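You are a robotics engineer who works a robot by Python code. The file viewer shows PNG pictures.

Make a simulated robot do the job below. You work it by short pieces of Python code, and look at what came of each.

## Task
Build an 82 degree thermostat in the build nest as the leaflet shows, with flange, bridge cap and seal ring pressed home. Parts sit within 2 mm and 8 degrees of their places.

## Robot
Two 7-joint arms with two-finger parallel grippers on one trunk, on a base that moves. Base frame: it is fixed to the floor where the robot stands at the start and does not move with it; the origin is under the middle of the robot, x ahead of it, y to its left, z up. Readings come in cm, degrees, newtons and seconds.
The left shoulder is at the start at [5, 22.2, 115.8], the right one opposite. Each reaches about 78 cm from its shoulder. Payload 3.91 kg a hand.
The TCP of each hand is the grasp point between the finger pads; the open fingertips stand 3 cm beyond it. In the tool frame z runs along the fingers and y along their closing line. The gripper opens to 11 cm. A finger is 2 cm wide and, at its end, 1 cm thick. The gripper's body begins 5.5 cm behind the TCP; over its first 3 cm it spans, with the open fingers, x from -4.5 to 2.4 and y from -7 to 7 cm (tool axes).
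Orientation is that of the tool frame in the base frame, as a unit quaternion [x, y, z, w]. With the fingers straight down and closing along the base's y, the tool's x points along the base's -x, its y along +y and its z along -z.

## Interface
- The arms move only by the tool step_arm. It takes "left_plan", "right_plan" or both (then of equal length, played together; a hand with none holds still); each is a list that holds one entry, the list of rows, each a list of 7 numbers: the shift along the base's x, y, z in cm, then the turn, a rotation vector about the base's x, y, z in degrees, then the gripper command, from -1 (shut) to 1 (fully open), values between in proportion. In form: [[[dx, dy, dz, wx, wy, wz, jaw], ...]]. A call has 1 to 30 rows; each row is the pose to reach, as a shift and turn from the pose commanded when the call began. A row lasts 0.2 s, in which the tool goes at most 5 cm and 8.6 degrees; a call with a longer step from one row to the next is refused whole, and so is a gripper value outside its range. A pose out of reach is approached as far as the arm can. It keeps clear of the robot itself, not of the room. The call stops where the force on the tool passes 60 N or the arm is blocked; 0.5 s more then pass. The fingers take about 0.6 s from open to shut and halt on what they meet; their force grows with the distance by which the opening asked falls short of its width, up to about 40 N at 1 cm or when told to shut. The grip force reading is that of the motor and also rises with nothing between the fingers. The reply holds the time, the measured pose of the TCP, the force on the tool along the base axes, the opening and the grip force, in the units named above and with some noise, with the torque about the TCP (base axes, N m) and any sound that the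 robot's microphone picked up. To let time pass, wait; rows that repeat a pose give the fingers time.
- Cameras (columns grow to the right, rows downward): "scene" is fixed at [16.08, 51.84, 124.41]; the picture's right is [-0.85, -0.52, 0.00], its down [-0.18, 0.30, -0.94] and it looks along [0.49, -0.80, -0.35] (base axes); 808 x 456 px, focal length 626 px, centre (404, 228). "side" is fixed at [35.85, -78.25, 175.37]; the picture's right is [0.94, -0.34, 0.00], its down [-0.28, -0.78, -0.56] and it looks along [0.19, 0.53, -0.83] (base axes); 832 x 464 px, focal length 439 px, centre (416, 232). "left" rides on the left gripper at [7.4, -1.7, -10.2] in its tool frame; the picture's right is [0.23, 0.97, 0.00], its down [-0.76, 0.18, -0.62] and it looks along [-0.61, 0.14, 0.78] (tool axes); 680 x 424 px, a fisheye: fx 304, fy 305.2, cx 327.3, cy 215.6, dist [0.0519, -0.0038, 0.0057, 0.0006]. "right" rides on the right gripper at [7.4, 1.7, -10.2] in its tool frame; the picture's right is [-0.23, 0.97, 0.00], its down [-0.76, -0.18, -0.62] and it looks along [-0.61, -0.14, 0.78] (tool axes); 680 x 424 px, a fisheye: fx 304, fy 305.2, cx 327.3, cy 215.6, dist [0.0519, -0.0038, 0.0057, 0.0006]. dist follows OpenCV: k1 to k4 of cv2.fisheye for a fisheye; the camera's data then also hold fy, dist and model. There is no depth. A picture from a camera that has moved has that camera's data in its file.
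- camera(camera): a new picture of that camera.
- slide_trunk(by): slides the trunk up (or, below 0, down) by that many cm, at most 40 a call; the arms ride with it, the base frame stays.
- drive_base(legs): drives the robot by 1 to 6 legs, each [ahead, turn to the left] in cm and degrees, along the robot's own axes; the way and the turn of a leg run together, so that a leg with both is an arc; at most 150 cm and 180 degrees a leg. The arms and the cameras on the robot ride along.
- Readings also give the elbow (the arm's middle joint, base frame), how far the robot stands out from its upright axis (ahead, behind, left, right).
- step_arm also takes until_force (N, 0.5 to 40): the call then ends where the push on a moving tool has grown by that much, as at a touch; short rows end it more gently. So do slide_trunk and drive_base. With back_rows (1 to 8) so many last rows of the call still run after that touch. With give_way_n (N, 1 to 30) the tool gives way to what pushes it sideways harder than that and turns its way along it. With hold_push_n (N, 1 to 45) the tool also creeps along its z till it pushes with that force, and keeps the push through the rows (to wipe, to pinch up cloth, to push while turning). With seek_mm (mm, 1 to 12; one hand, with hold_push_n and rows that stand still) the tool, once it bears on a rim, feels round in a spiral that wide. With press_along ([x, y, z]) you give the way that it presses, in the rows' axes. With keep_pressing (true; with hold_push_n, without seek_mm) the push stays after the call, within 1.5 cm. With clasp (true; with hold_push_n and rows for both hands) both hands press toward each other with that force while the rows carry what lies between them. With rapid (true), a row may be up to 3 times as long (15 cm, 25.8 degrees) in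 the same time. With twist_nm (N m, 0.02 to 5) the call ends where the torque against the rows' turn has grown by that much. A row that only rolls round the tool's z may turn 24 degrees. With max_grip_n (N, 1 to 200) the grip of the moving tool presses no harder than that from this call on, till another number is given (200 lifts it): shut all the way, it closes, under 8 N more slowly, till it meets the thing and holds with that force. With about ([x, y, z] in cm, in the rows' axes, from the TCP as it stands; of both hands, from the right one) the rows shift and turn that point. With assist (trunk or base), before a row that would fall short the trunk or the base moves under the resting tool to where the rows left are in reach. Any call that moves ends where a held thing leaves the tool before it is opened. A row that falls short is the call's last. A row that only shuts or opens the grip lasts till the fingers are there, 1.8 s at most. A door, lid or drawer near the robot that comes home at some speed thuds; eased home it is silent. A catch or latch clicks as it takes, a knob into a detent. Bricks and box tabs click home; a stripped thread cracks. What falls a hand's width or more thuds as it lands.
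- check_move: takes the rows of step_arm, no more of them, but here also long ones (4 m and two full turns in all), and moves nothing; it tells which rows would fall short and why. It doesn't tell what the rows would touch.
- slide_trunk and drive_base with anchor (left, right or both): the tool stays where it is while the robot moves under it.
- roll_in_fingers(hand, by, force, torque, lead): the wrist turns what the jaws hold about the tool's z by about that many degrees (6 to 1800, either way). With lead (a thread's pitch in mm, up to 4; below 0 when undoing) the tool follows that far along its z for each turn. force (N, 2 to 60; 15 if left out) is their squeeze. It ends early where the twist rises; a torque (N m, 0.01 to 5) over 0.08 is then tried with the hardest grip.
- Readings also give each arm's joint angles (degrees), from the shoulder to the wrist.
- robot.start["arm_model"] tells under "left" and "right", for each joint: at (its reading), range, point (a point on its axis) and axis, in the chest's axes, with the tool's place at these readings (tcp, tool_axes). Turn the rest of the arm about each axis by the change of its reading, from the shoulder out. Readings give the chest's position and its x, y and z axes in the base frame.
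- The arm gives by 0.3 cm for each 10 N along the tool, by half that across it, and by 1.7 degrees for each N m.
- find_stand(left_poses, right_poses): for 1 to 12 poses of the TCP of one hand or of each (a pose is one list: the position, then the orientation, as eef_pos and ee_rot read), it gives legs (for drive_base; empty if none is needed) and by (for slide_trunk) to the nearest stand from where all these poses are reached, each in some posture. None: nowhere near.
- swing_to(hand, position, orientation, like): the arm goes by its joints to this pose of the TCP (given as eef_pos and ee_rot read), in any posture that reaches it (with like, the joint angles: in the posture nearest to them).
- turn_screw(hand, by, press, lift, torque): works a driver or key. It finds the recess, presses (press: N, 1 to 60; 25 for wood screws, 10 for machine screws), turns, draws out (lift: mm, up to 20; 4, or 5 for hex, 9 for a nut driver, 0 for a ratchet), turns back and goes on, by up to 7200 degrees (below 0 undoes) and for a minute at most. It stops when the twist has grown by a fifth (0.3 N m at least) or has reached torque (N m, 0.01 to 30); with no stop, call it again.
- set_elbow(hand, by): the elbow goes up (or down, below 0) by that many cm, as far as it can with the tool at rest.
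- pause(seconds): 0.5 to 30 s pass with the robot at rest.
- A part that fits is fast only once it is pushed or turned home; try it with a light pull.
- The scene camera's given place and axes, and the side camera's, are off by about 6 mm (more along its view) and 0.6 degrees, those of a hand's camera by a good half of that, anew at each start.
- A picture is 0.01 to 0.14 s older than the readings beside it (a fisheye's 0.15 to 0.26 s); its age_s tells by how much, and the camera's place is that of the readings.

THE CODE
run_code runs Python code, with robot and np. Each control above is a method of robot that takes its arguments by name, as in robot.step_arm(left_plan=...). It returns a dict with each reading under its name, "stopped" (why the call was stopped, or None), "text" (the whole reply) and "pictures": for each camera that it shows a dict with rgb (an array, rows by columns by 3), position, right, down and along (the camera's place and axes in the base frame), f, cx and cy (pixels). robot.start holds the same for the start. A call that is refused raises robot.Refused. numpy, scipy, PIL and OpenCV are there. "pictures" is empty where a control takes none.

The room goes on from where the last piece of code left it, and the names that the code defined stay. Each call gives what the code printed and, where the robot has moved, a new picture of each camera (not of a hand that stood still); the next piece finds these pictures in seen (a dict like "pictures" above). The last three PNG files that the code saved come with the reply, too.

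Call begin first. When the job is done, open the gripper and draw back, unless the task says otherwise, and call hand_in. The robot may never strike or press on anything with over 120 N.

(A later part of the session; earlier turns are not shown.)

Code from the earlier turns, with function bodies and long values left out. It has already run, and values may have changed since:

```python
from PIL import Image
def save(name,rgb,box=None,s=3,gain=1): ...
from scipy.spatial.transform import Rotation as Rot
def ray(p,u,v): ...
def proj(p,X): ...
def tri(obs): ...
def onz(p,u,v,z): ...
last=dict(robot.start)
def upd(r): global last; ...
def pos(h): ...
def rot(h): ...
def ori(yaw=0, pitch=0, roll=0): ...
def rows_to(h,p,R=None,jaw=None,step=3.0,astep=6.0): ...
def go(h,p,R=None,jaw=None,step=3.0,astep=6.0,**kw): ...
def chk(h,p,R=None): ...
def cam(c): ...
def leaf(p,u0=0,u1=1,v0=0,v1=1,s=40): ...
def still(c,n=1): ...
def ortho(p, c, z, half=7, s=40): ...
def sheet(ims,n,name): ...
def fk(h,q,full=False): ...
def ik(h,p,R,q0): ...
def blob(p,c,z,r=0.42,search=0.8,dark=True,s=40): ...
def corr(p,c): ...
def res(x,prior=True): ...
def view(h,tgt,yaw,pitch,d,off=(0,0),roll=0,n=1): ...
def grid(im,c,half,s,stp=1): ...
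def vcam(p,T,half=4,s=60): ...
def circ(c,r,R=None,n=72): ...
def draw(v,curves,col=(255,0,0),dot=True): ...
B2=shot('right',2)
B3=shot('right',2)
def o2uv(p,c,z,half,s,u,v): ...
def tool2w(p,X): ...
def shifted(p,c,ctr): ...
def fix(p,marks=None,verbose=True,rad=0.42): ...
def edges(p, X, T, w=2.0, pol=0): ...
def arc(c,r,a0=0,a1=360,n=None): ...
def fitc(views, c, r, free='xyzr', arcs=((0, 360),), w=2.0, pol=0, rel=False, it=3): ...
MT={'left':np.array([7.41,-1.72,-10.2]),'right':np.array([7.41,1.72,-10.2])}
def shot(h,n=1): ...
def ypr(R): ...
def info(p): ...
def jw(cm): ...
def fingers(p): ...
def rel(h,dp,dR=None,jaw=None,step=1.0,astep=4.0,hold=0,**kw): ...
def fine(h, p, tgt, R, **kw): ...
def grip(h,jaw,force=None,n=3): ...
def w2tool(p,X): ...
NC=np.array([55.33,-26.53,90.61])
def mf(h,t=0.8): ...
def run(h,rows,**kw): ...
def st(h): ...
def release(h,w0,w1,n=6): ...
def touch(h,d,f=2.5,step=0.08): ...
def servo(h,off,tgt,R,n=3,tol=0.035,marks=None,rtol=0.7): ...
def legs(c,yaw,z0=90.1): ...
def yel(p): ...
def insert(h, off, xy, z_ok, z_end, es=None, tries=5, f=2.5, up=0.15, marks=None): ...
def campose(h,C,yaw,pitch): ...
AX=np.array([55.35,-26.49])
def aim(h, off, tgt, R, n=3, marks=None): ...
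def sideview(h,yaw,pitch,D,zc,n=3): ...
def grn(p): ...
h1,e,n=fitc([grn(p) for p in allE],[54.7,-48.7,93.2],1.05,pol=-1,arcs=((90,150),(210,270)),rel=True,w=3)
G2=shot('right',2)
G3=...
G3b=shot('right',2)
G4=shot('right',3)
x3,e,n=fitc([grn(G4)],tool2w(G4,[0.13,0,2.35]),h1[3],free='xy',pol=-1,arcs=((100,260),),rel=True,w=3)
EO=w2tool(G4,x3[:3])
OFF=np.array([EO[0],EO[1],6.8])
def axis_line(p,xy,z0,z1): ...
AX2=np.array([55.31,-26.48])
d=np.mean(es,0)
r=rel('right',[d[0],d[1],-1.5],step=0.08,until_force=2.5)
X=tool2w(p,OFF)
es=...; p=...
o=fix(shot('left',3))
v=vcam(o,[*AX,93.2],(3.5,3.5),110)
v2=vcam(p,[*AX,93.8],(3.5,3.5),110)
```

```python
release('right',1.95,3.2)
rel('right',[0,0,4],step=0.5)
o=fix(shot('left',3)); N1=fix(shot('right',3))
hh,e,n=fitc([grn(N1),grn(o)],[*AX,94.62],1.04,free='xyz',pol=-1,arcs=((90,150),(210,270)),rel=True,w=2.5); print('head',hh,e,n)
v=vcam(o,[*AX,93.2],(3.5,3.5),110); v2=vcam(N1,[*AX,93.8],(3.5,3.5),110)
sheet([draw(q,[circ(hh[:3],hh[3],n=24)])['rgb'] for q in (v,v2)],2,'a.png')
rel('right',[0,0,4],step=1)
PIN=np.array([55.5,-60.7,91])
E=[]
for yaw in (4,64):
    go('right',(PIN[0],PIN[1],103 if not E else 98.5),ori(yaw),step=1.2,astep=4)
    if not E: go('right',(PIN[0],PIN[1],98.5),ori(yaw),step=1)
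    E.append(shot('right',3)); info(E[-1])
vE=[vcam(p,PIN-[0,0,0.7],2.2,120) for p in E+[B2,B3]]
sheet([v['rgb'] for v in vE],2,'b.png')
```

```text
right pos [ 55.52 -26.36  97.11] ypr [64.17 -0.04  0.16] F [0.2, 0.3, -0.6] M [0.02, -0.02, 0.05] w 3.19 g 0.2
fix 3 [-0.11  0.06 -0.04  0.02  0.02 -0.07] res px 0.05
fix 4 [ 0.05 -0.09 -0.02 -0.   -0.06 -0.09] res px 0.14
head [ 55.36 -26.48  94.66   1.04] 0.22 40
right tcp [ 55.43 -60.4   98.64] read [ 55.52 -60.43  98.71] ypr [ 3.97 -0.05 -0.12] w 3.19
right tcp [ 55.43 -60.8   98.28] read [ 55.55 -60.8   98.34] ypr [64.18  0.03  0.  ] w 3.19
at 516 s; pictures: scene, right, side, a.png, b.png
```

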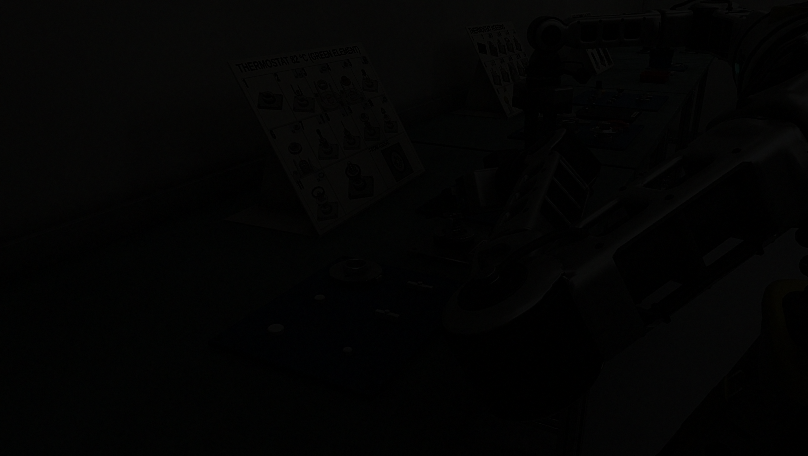

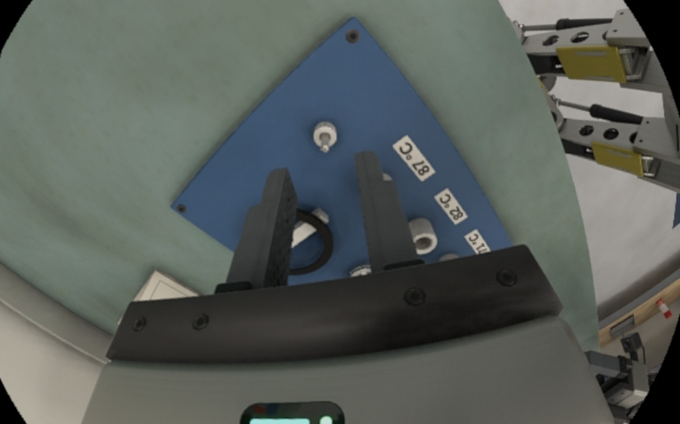

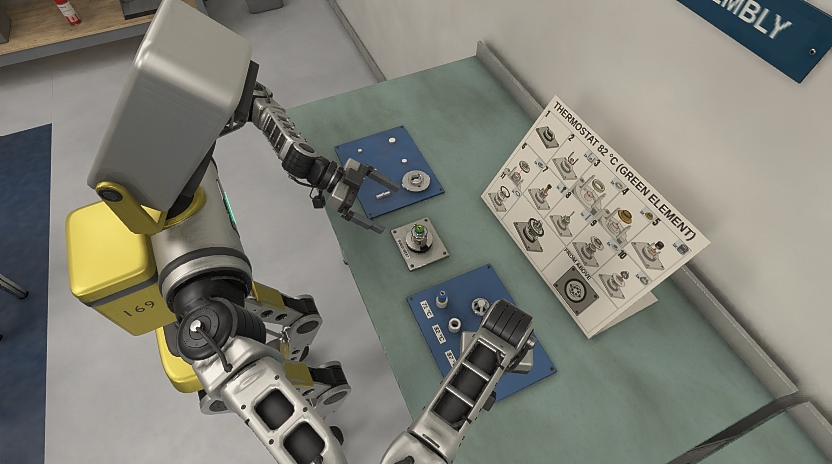

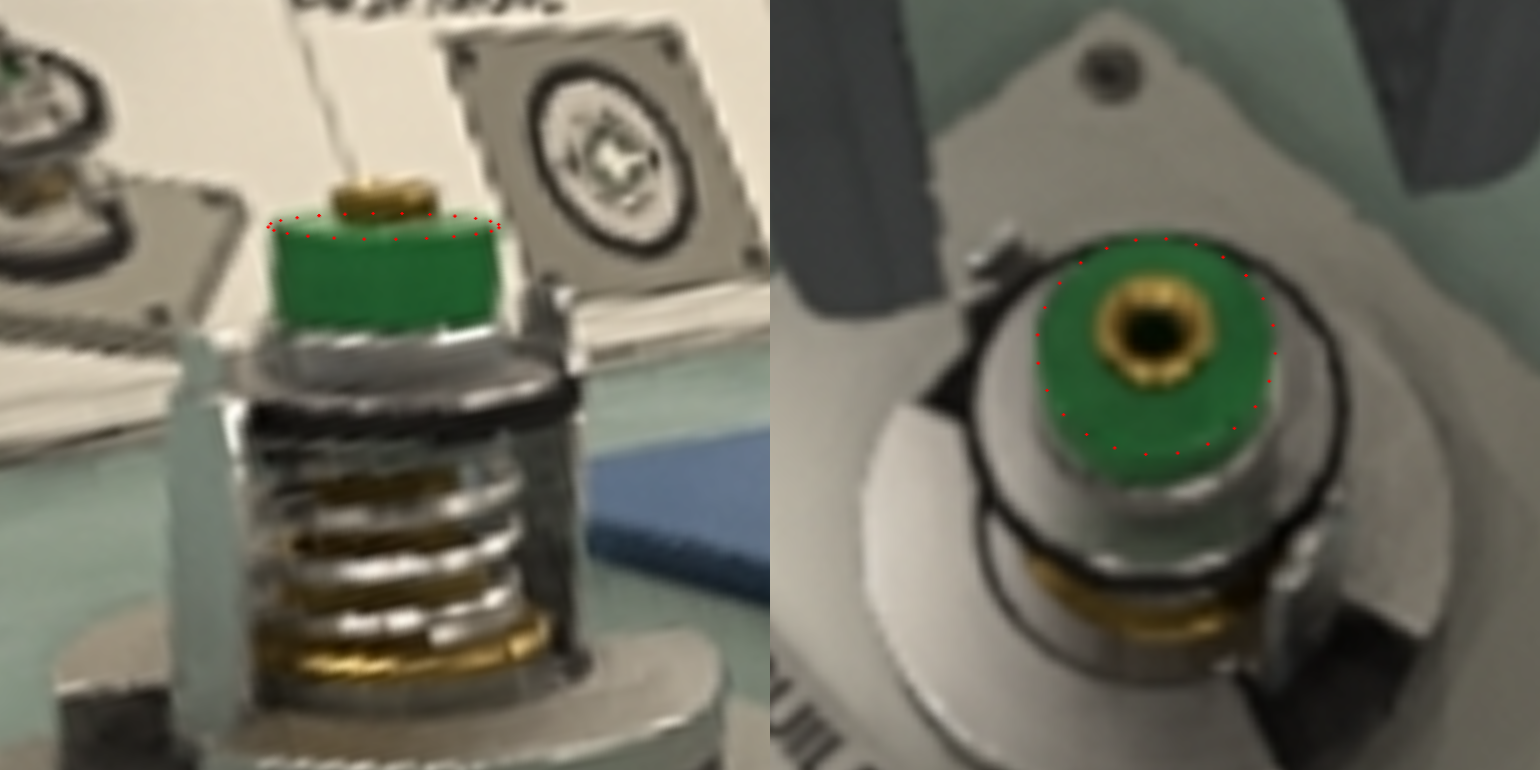

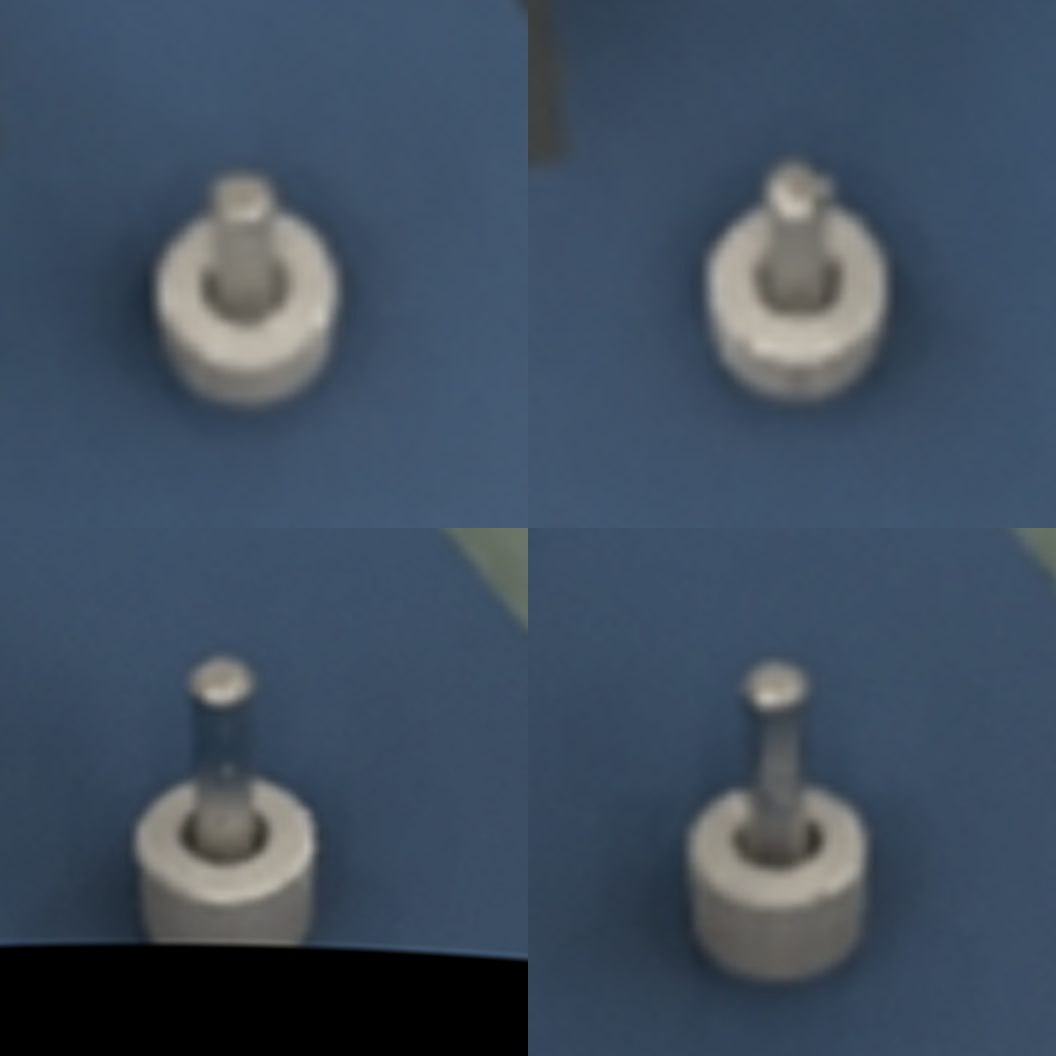

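```python
pt,e=tri([(vE[0],243,195),(vE[1],795-528,187),(vE[2],222,681-528),(vE[3],776-528,685-528)]); print('pin top',pt,e)
ht,e=tri([(vE[0],246,287),(vE[1],797-528,280),(vE[2],225,839-528),(vE[3],777-528,845-528)]); print('holder top',ht,e)
grip('right',jw(2.0))
G1=shot('right',2)
fine('right',G1,[pt[0],pt[1],95.3],ori(64),step=0.4,until_force=3)
G2=shot('right',3); info(G2)
v=vcam(G2,pt,2.5,150); draw(v,fingers(G2),dot=False); draw(v,[pt,ht]); Image.fromarray(v['rgb']).save('a.png')
```

```text
pin top [ 55.67 -60.54  91.39] [0.03, 0.04, 0.13, 0.07]
holder top [ 55.67 -60.55  89.56] [0.04, 0.05, 0.14, 0.06]
right pos [ 55.53 -60.83  98.35] ypr [64.17  0.19 -0.12] F [-0.1, 0.6, -0.1] M [-0.03, 0.03, 0.01] w 2.01 g 0.0
right tcp [ 55.55 -60.76  95.28] read [ 55.68 -60.57  95.33] ypr [64.12  0.23 -0.12] w 2.01
at 521 s; pictures: scene, right, side, a.png
```

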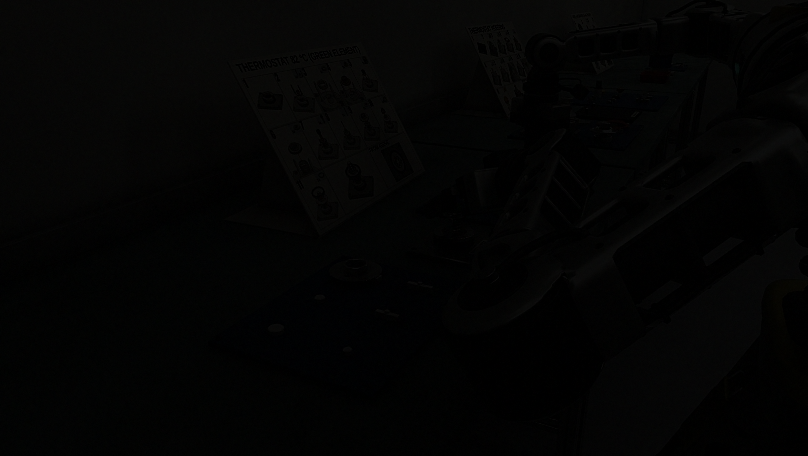

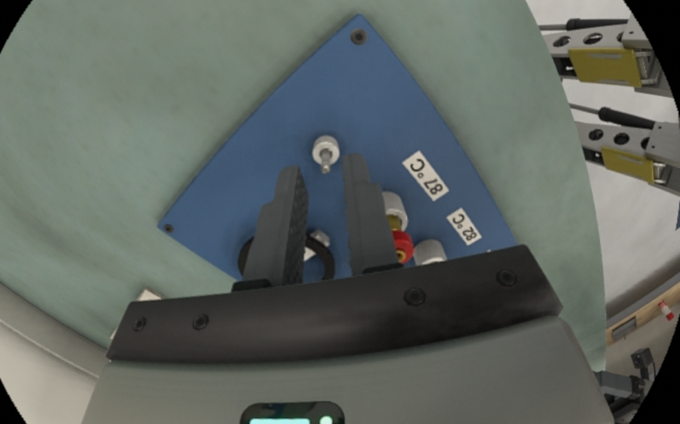

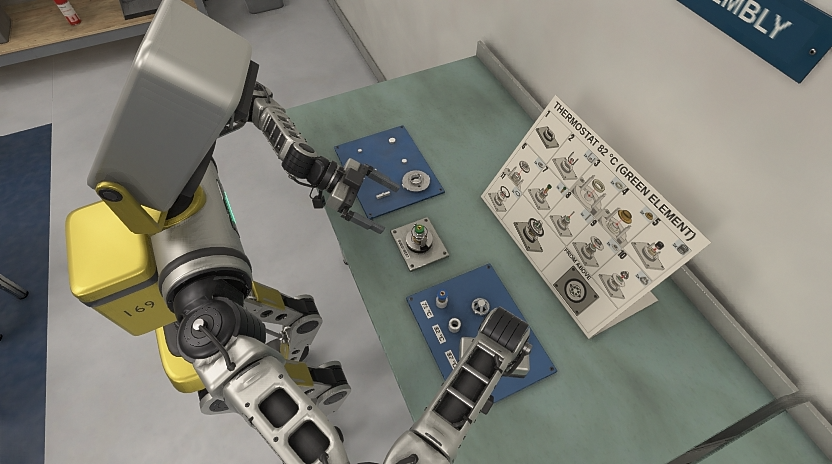

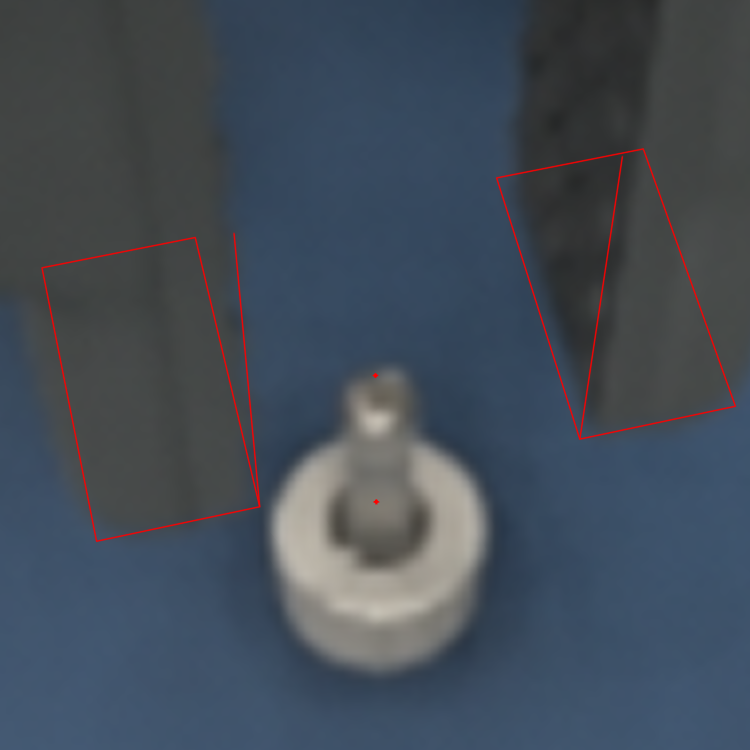

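```python
a=onz(v,379,398,91.39); b=onz(v,379,522,89.56); print(a,b,w2tool(G2,a))
fine('right',G2,[a[0],a[1],93.55],ori(64),step=0.25,until_force=3)
G3=shot('right',3); info(G3)
X,sc=blob(G3,a,89.56,r=0.33,search=0.3); print(X,sc,w2tool(G3,X))
v=vcam(G3,tool2w(G3,[0,0,3]),2.2,150); draw(v,[tool2w(G3,[0,0,2.16]),tool2w(G3,[0,0,4.0])]); Image.fromarray(v['rgb']).save('a.png')
```

```text
[ 55.58 -60.7   91.39] [ 55.58 -60.69  89.56] [-0.06  0.01  3.89]
right tcp [ 55.64 -60.57  93.67] read [ 55.63 -60.58  93.75] ypr [63.68 -0.37 -0.31] w 2.01
[ 55.76 -60.54  89.56] 0.69879264 [-0.11 -0.07  4.11]
at 523 s; pictures: scene, right, side, a.png
```

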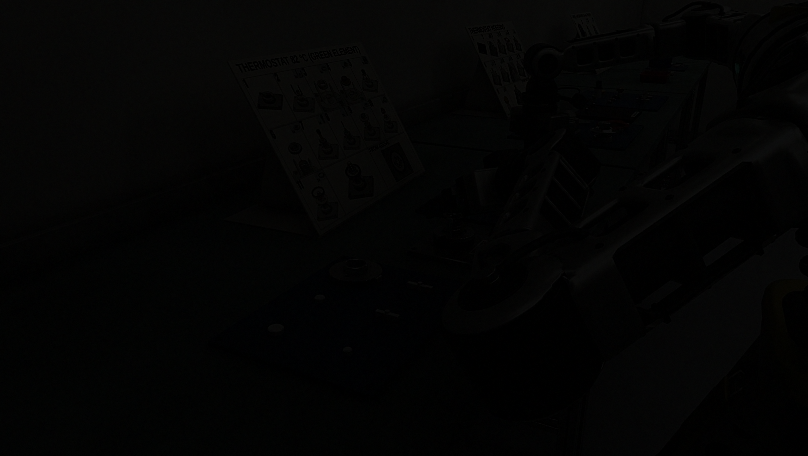

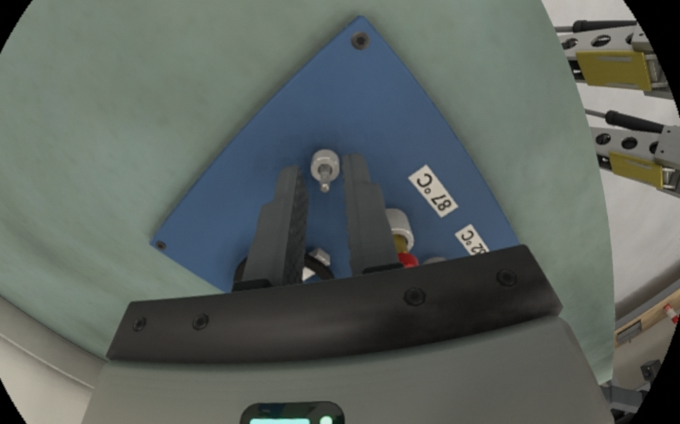

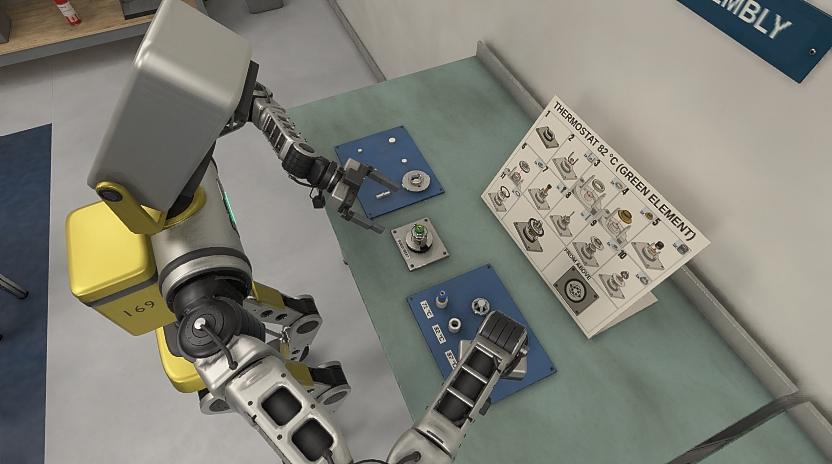

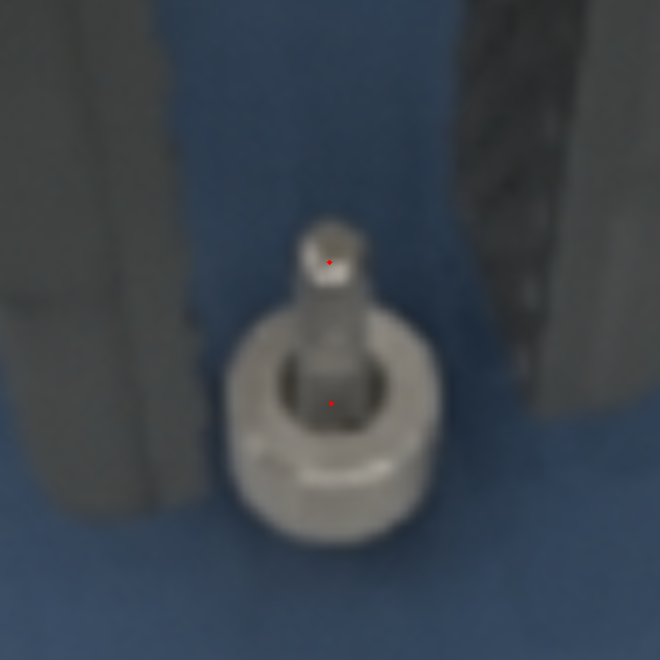

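```python
run('right',[[0,0,0,0,0,0,jw(w)] for w in (1.6,1.2,0.8,0.8,0.8)],max_grip_n=10); st('right')
grip('right',-1,10); G3b=shot('right',3); print(last['right_mean force'])
rel('right',[0,0,2.2],step=0.12,until_force=3); st('right'); G4=shot('right',3)
sheet([draw(vcam(p,tool2w(p,[0,0,3]),2.2,150),[tool2w(p,[0,0,2.16]),tool2w(p,[0,0,4.85])])['rgb'] for p in (G3b,G4)],2,'a.png')
```

```text
right pos [ 55.63 -60.58  93.71] ypr [63.6  -0.5  -0.37] F [-0.1, 0.2, -0.4] M [0.01, 0.01, 0.01] w 0.81 g 0.1
right pos [ 55.63 -60.58  93.71] ypr [63.6  -0.5  -0.37] F [0.0, 0.0, -0.1] M [0.0, 0.02, 0.02] w 0.39 g 14.9
[0.19, 0.19, -0.14]
right pos [ 55.79 -60.65  95.79] ypr [63.6  -0.5  -0.37] F [0.4, -0.5, 0.3] M [0.01, 0.02, 0.01] w 0.39 g 14.4
at 531 s; pictures: scene, right, side, a.png
```

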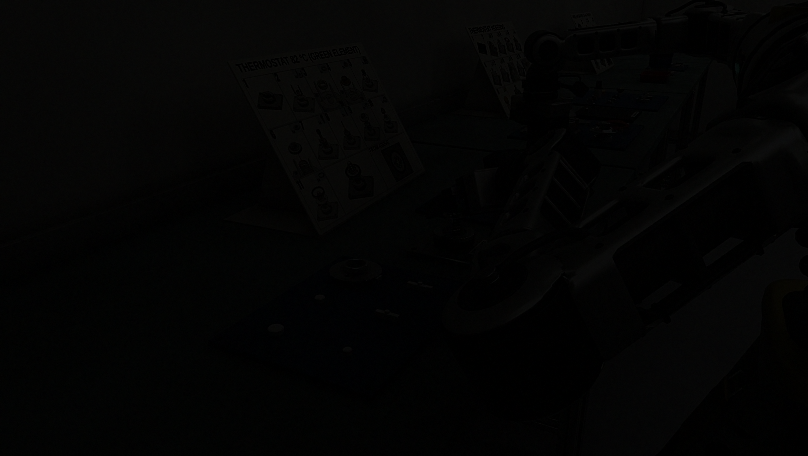

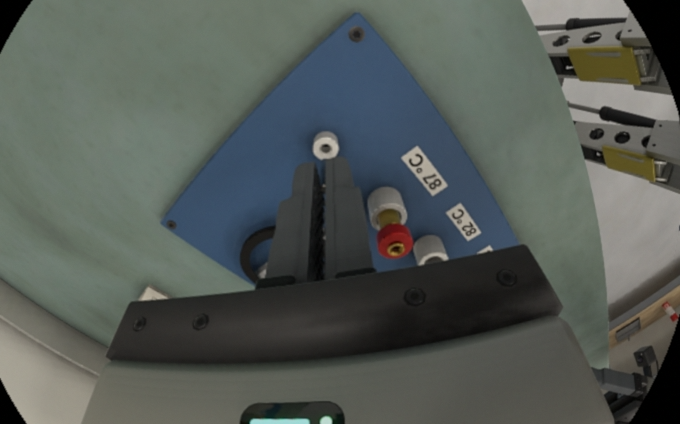

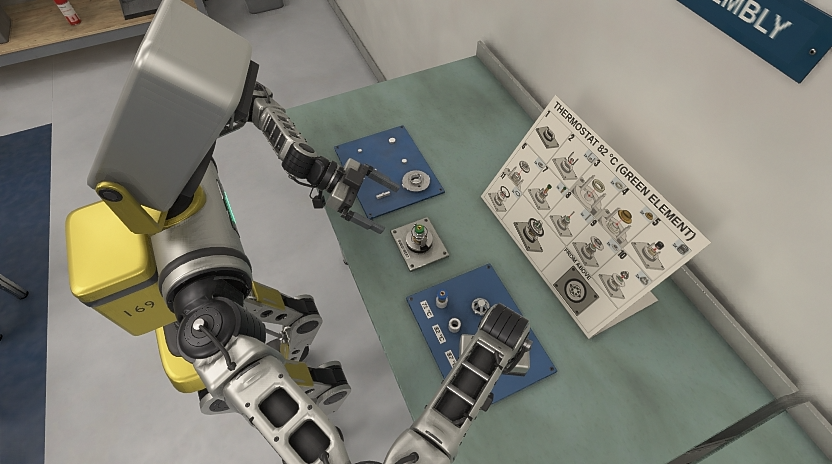

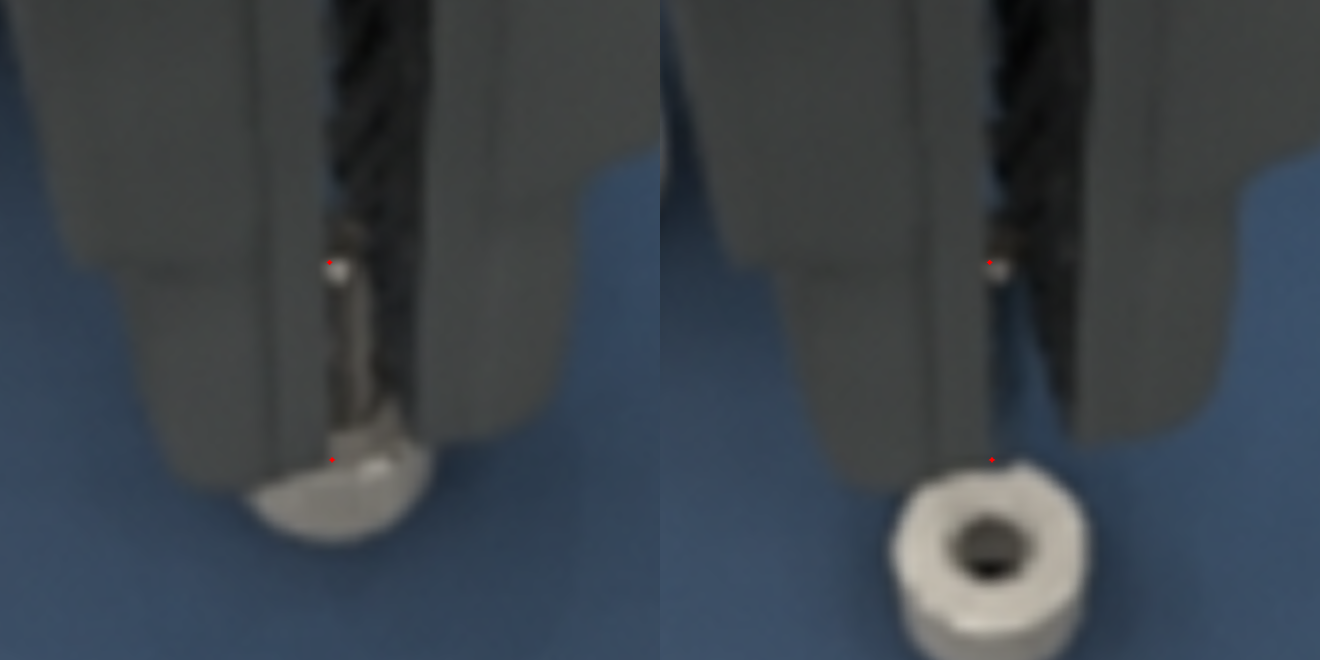

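```python
OFF=np.array([-0.1,-0.045,4.9]); HX=np.array([55.36,-26.48])
rel('right',[0,0,8],step=0.8)
go('right',(55,-38,104),ori(64),step=1.2)
go('right',(*HX,103.5),ori(64),step=1.0)
go('right',(*HX,101.2),ori(64),step=0.5,until_force=3)
p,es=aim('right',OFF,[*HX,95.6],ori(64),3)
o=fix(shot('left',4))
v=vcam(o,[*HX,95.8],(2.5,2.5),160); raw=v['rgb'].copy(); draw(v,[axis_line(p,OFF,2,4.9)],dot=False); draw(v,[np.array([[*HX,93.5],[*HX,94.95]])],(0,255,255),dot=False)
v2=vcam(p,[*HX,95.8],(2.5,2.5),160); draw(v2,[circ(tool2w(p,OFF),0.23,n=12),circ([*HX,94.95],0.48,n=24)])
sheet([v['rgb'],v2['rgb']],2,'a.png')
```

```text
err [-0.03 -0.09 -0.63] rot [0.13 0.31 0.03]
  err [-0.02  0.04  0.02] rot [0.11 0.27 0.07]
  err [-0.02  0.03  0.03] rot [0.11 0.26 0.06]
fix 3 [-0.11  0.06 -0.03  0.02  0.02 -0.06] res px 0.05
at 546 s; pictures: scene, right, side, a.png
```

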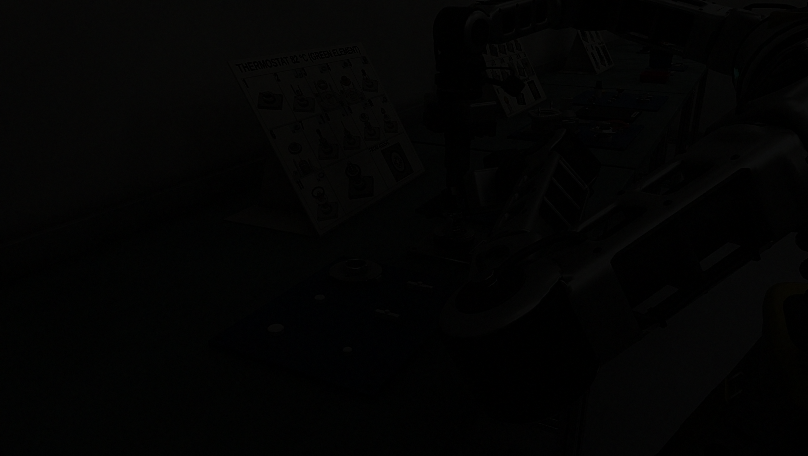

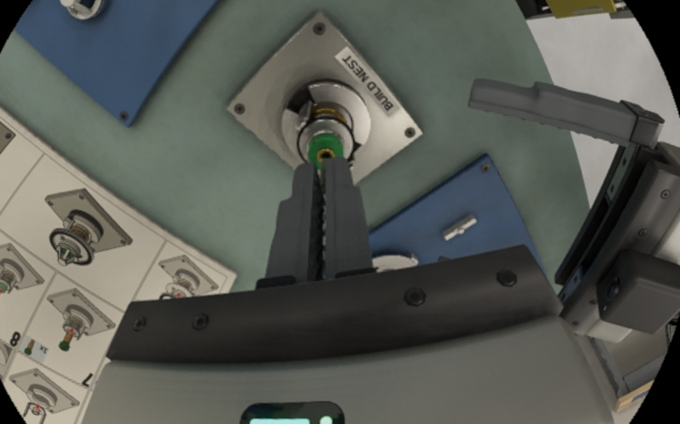

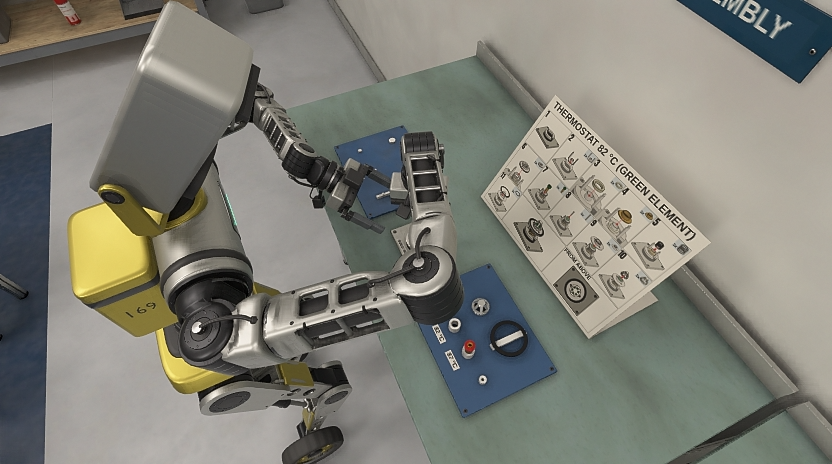

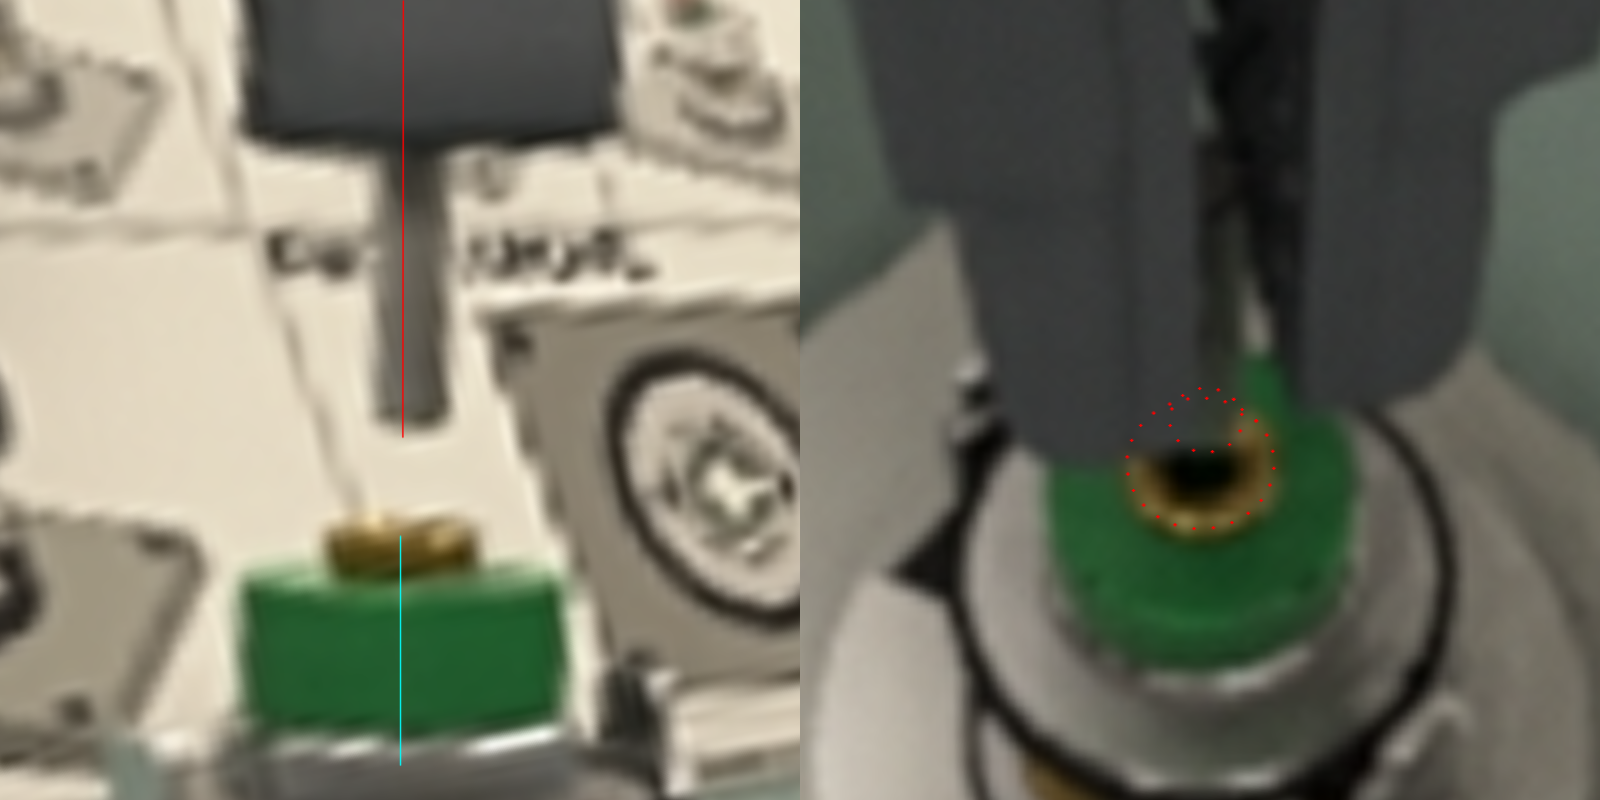

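```python
old=tool2w(p,OFF); OFF=np.array([-0.05,-0.045,4.83]); es=[e-(tool2w(p,OFF)-old)[:2] for e in es]; print(es)
last['touched']=False
p,es,ok=insert('right',OFF,HX,94.4,93.5,es=es,tries=2,f=2.0)
o=fix(shot('left',4))
v=vcam(o,[*HX,95.3],(2.5,2.5),160); draw(v,[axis_line(p,OFF,2,4.83)],dot=False)
v2=vcam(p,[*HX,95.3],(2.5,2.5),160)
sheet([v['rgb'],v2['rgb']],2,'a.png')
```

```text
[array([0.02, 0.04]), array([0.  , 0.08])]
 at [ 55.36 -26.56  95.63] err [0.   0.08] F [-0.04, -0.47, -0.14]
  > stopped in row 30 (right hand): the force on the tool changed by as much as was asked; the commanded pose now lies on the row's line, as far along as the tool got
 at [ 55.34 -26.42  93.43] err [ 0.02 -0.06] F [-0.05, 0.46, 0.51]
fix 3 [-0.12  0.06 -0.03  0.02  0.02 -0.06] res px 0.05
at 555 s; pictures: scene, right, side, a.png
```

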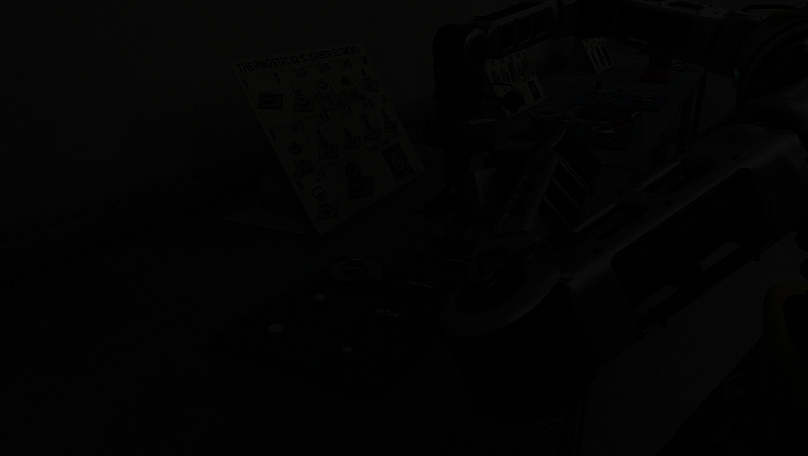

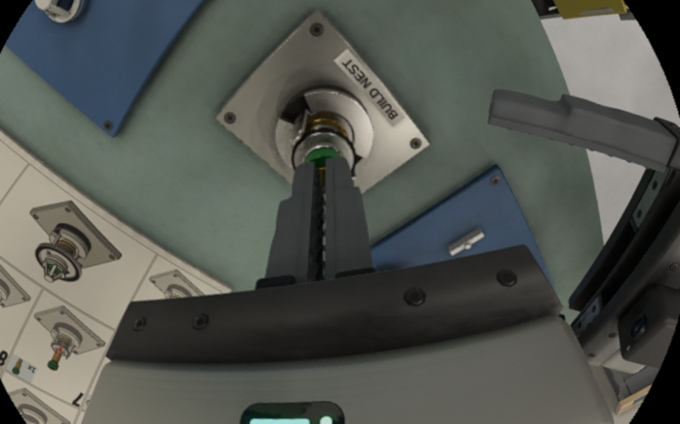

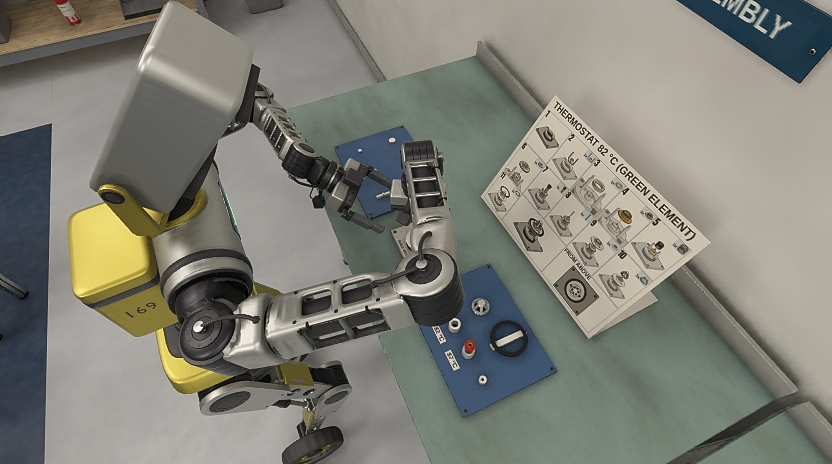

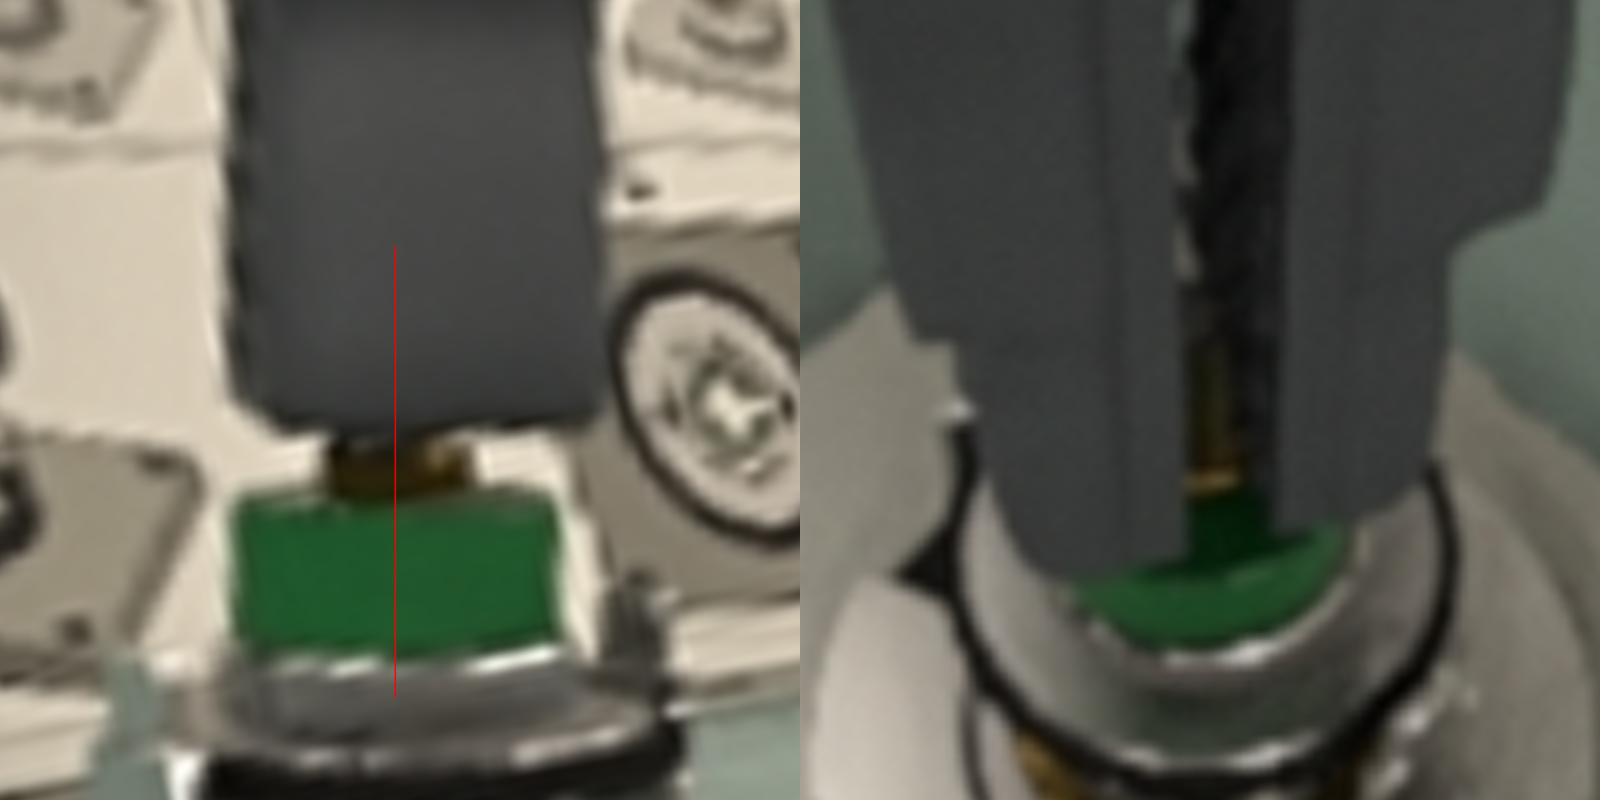

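```python
release('right',0.3,1.8)
rel('right',[0,0,3.5],step=0.4)
o=fix(shot('left',4)); p=fix(shot('right',3))
v=vcam(o,[*HX,94.3],(3,3),130); draw(v,[[*HX,z] for z in (93.3,94,95,96)])
v2=vcam(p,[*HX,94.3],(3,3),130)
sheet([v['rgb'],v2['rgb']],2,'a.png')
rel('right',[0,0,4],step=1)
go('right',(58,-50,106),ori(20),step=1.5,jaw=jw(6))
```

```text
right pos [ 55.38 -26.48  98.37] ypr [64.01 -0.09 -0.35] F [0.3, -0.1, 0.3] M [-0.01, -0.01, 0.01] w 1.77 g 0.1
fix 3 [-0.11  0.06 -0.03  0.02  0.02 -0.06] res px 0.05
fix 4 [-0.02  0.02 -0.01  0.04 -0.02 -0.1 ] res px 0.12
at 565 s; pictures: scene, right, side, a.png
```

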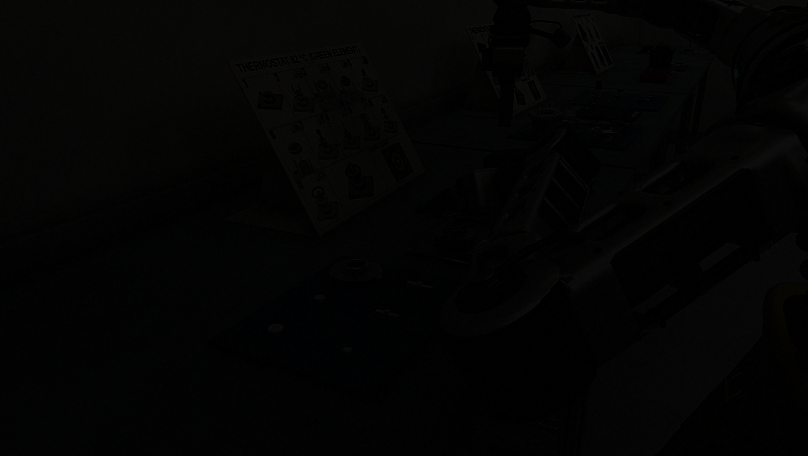

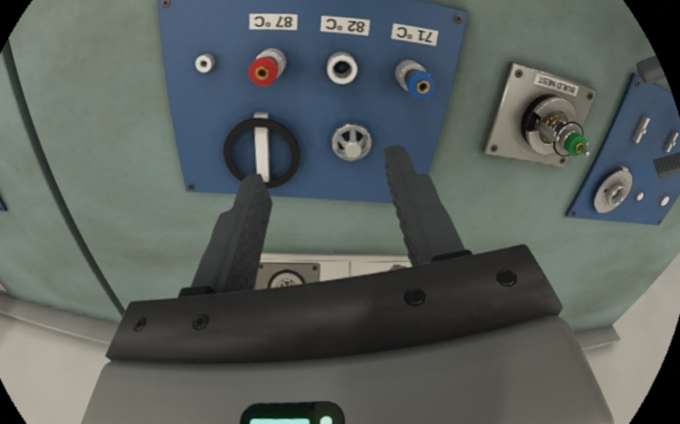

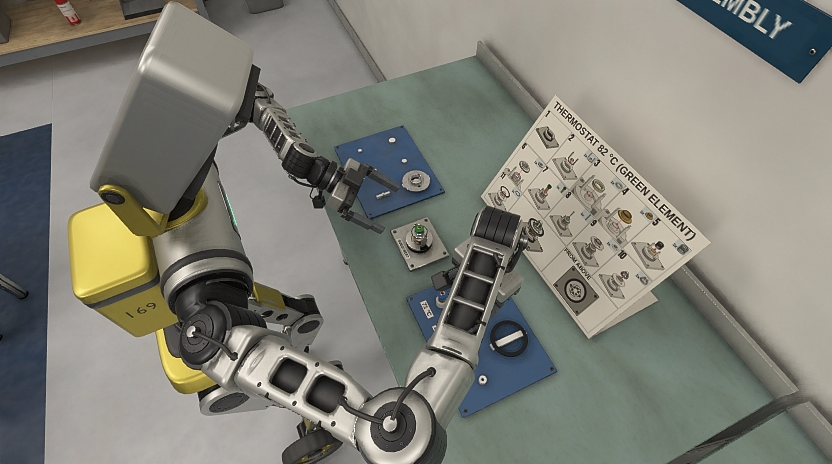

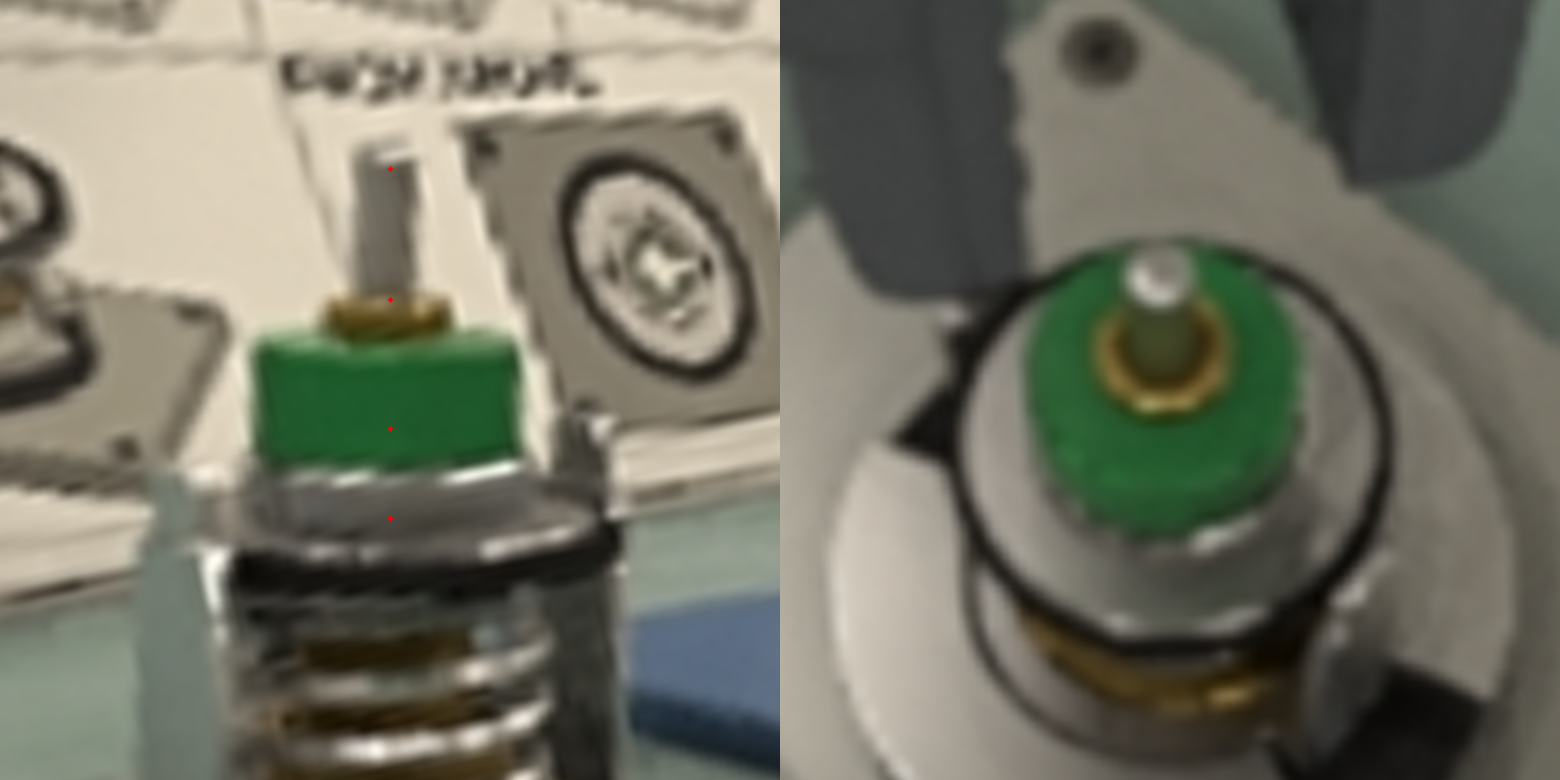

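```python
rel('left',[0,0,9],step=0.6)
go('left',(54,-24,107),ori(0,0),step=1.0,astep=3)
TV=[]
for yaw in (3.8,48,93.8):
    go('left',(*AX,101.5),ori(yaw),step=1,astep=4); TV.append(fix(shot('left',3)))
def legs(c,yaw,z0=90.02):
    R=Rot.from_euler('z',yaw,degrees=True); out=[]
    for s_ in (1,-1):
        out.append(R.apply([[-.5,2.04*s_,2],[-.5,2.04*s_,3.33],[-.28,2.04*s_,3.33],[-.28,2.04*s_,3.93],[.28,2.04*s_,3.93],[.28,2.04*s_,3.33],[.5,2.04*s_,3.33],[.5,2.04*s_,2]])+[c[0],c[1],z0])
    return out
vT=[vcam(p,[*AX,93.7],2.8,95) for p in TV]
sheet([v['rgb'].copy() for v in vT]+[draw(dict(v,rgb=v['rgb'].copy()),legs(NC,3.8),dot=False)['rgb'] for v in vT],3,'a.png')
```

```text
fix 4 [-0.02  0.03  0.05  0.03 -0.02  0.02] res px 0.09
fix 4 [-0.14  0.06 -0.06  0.01  0.03 -0.05] res px 0.08
fix 4 [-0.   -0.13 -0.02 -0.07  0.02  0.05] res px 0.09
at 583 s; pictures: scene, left, side, a.png
```

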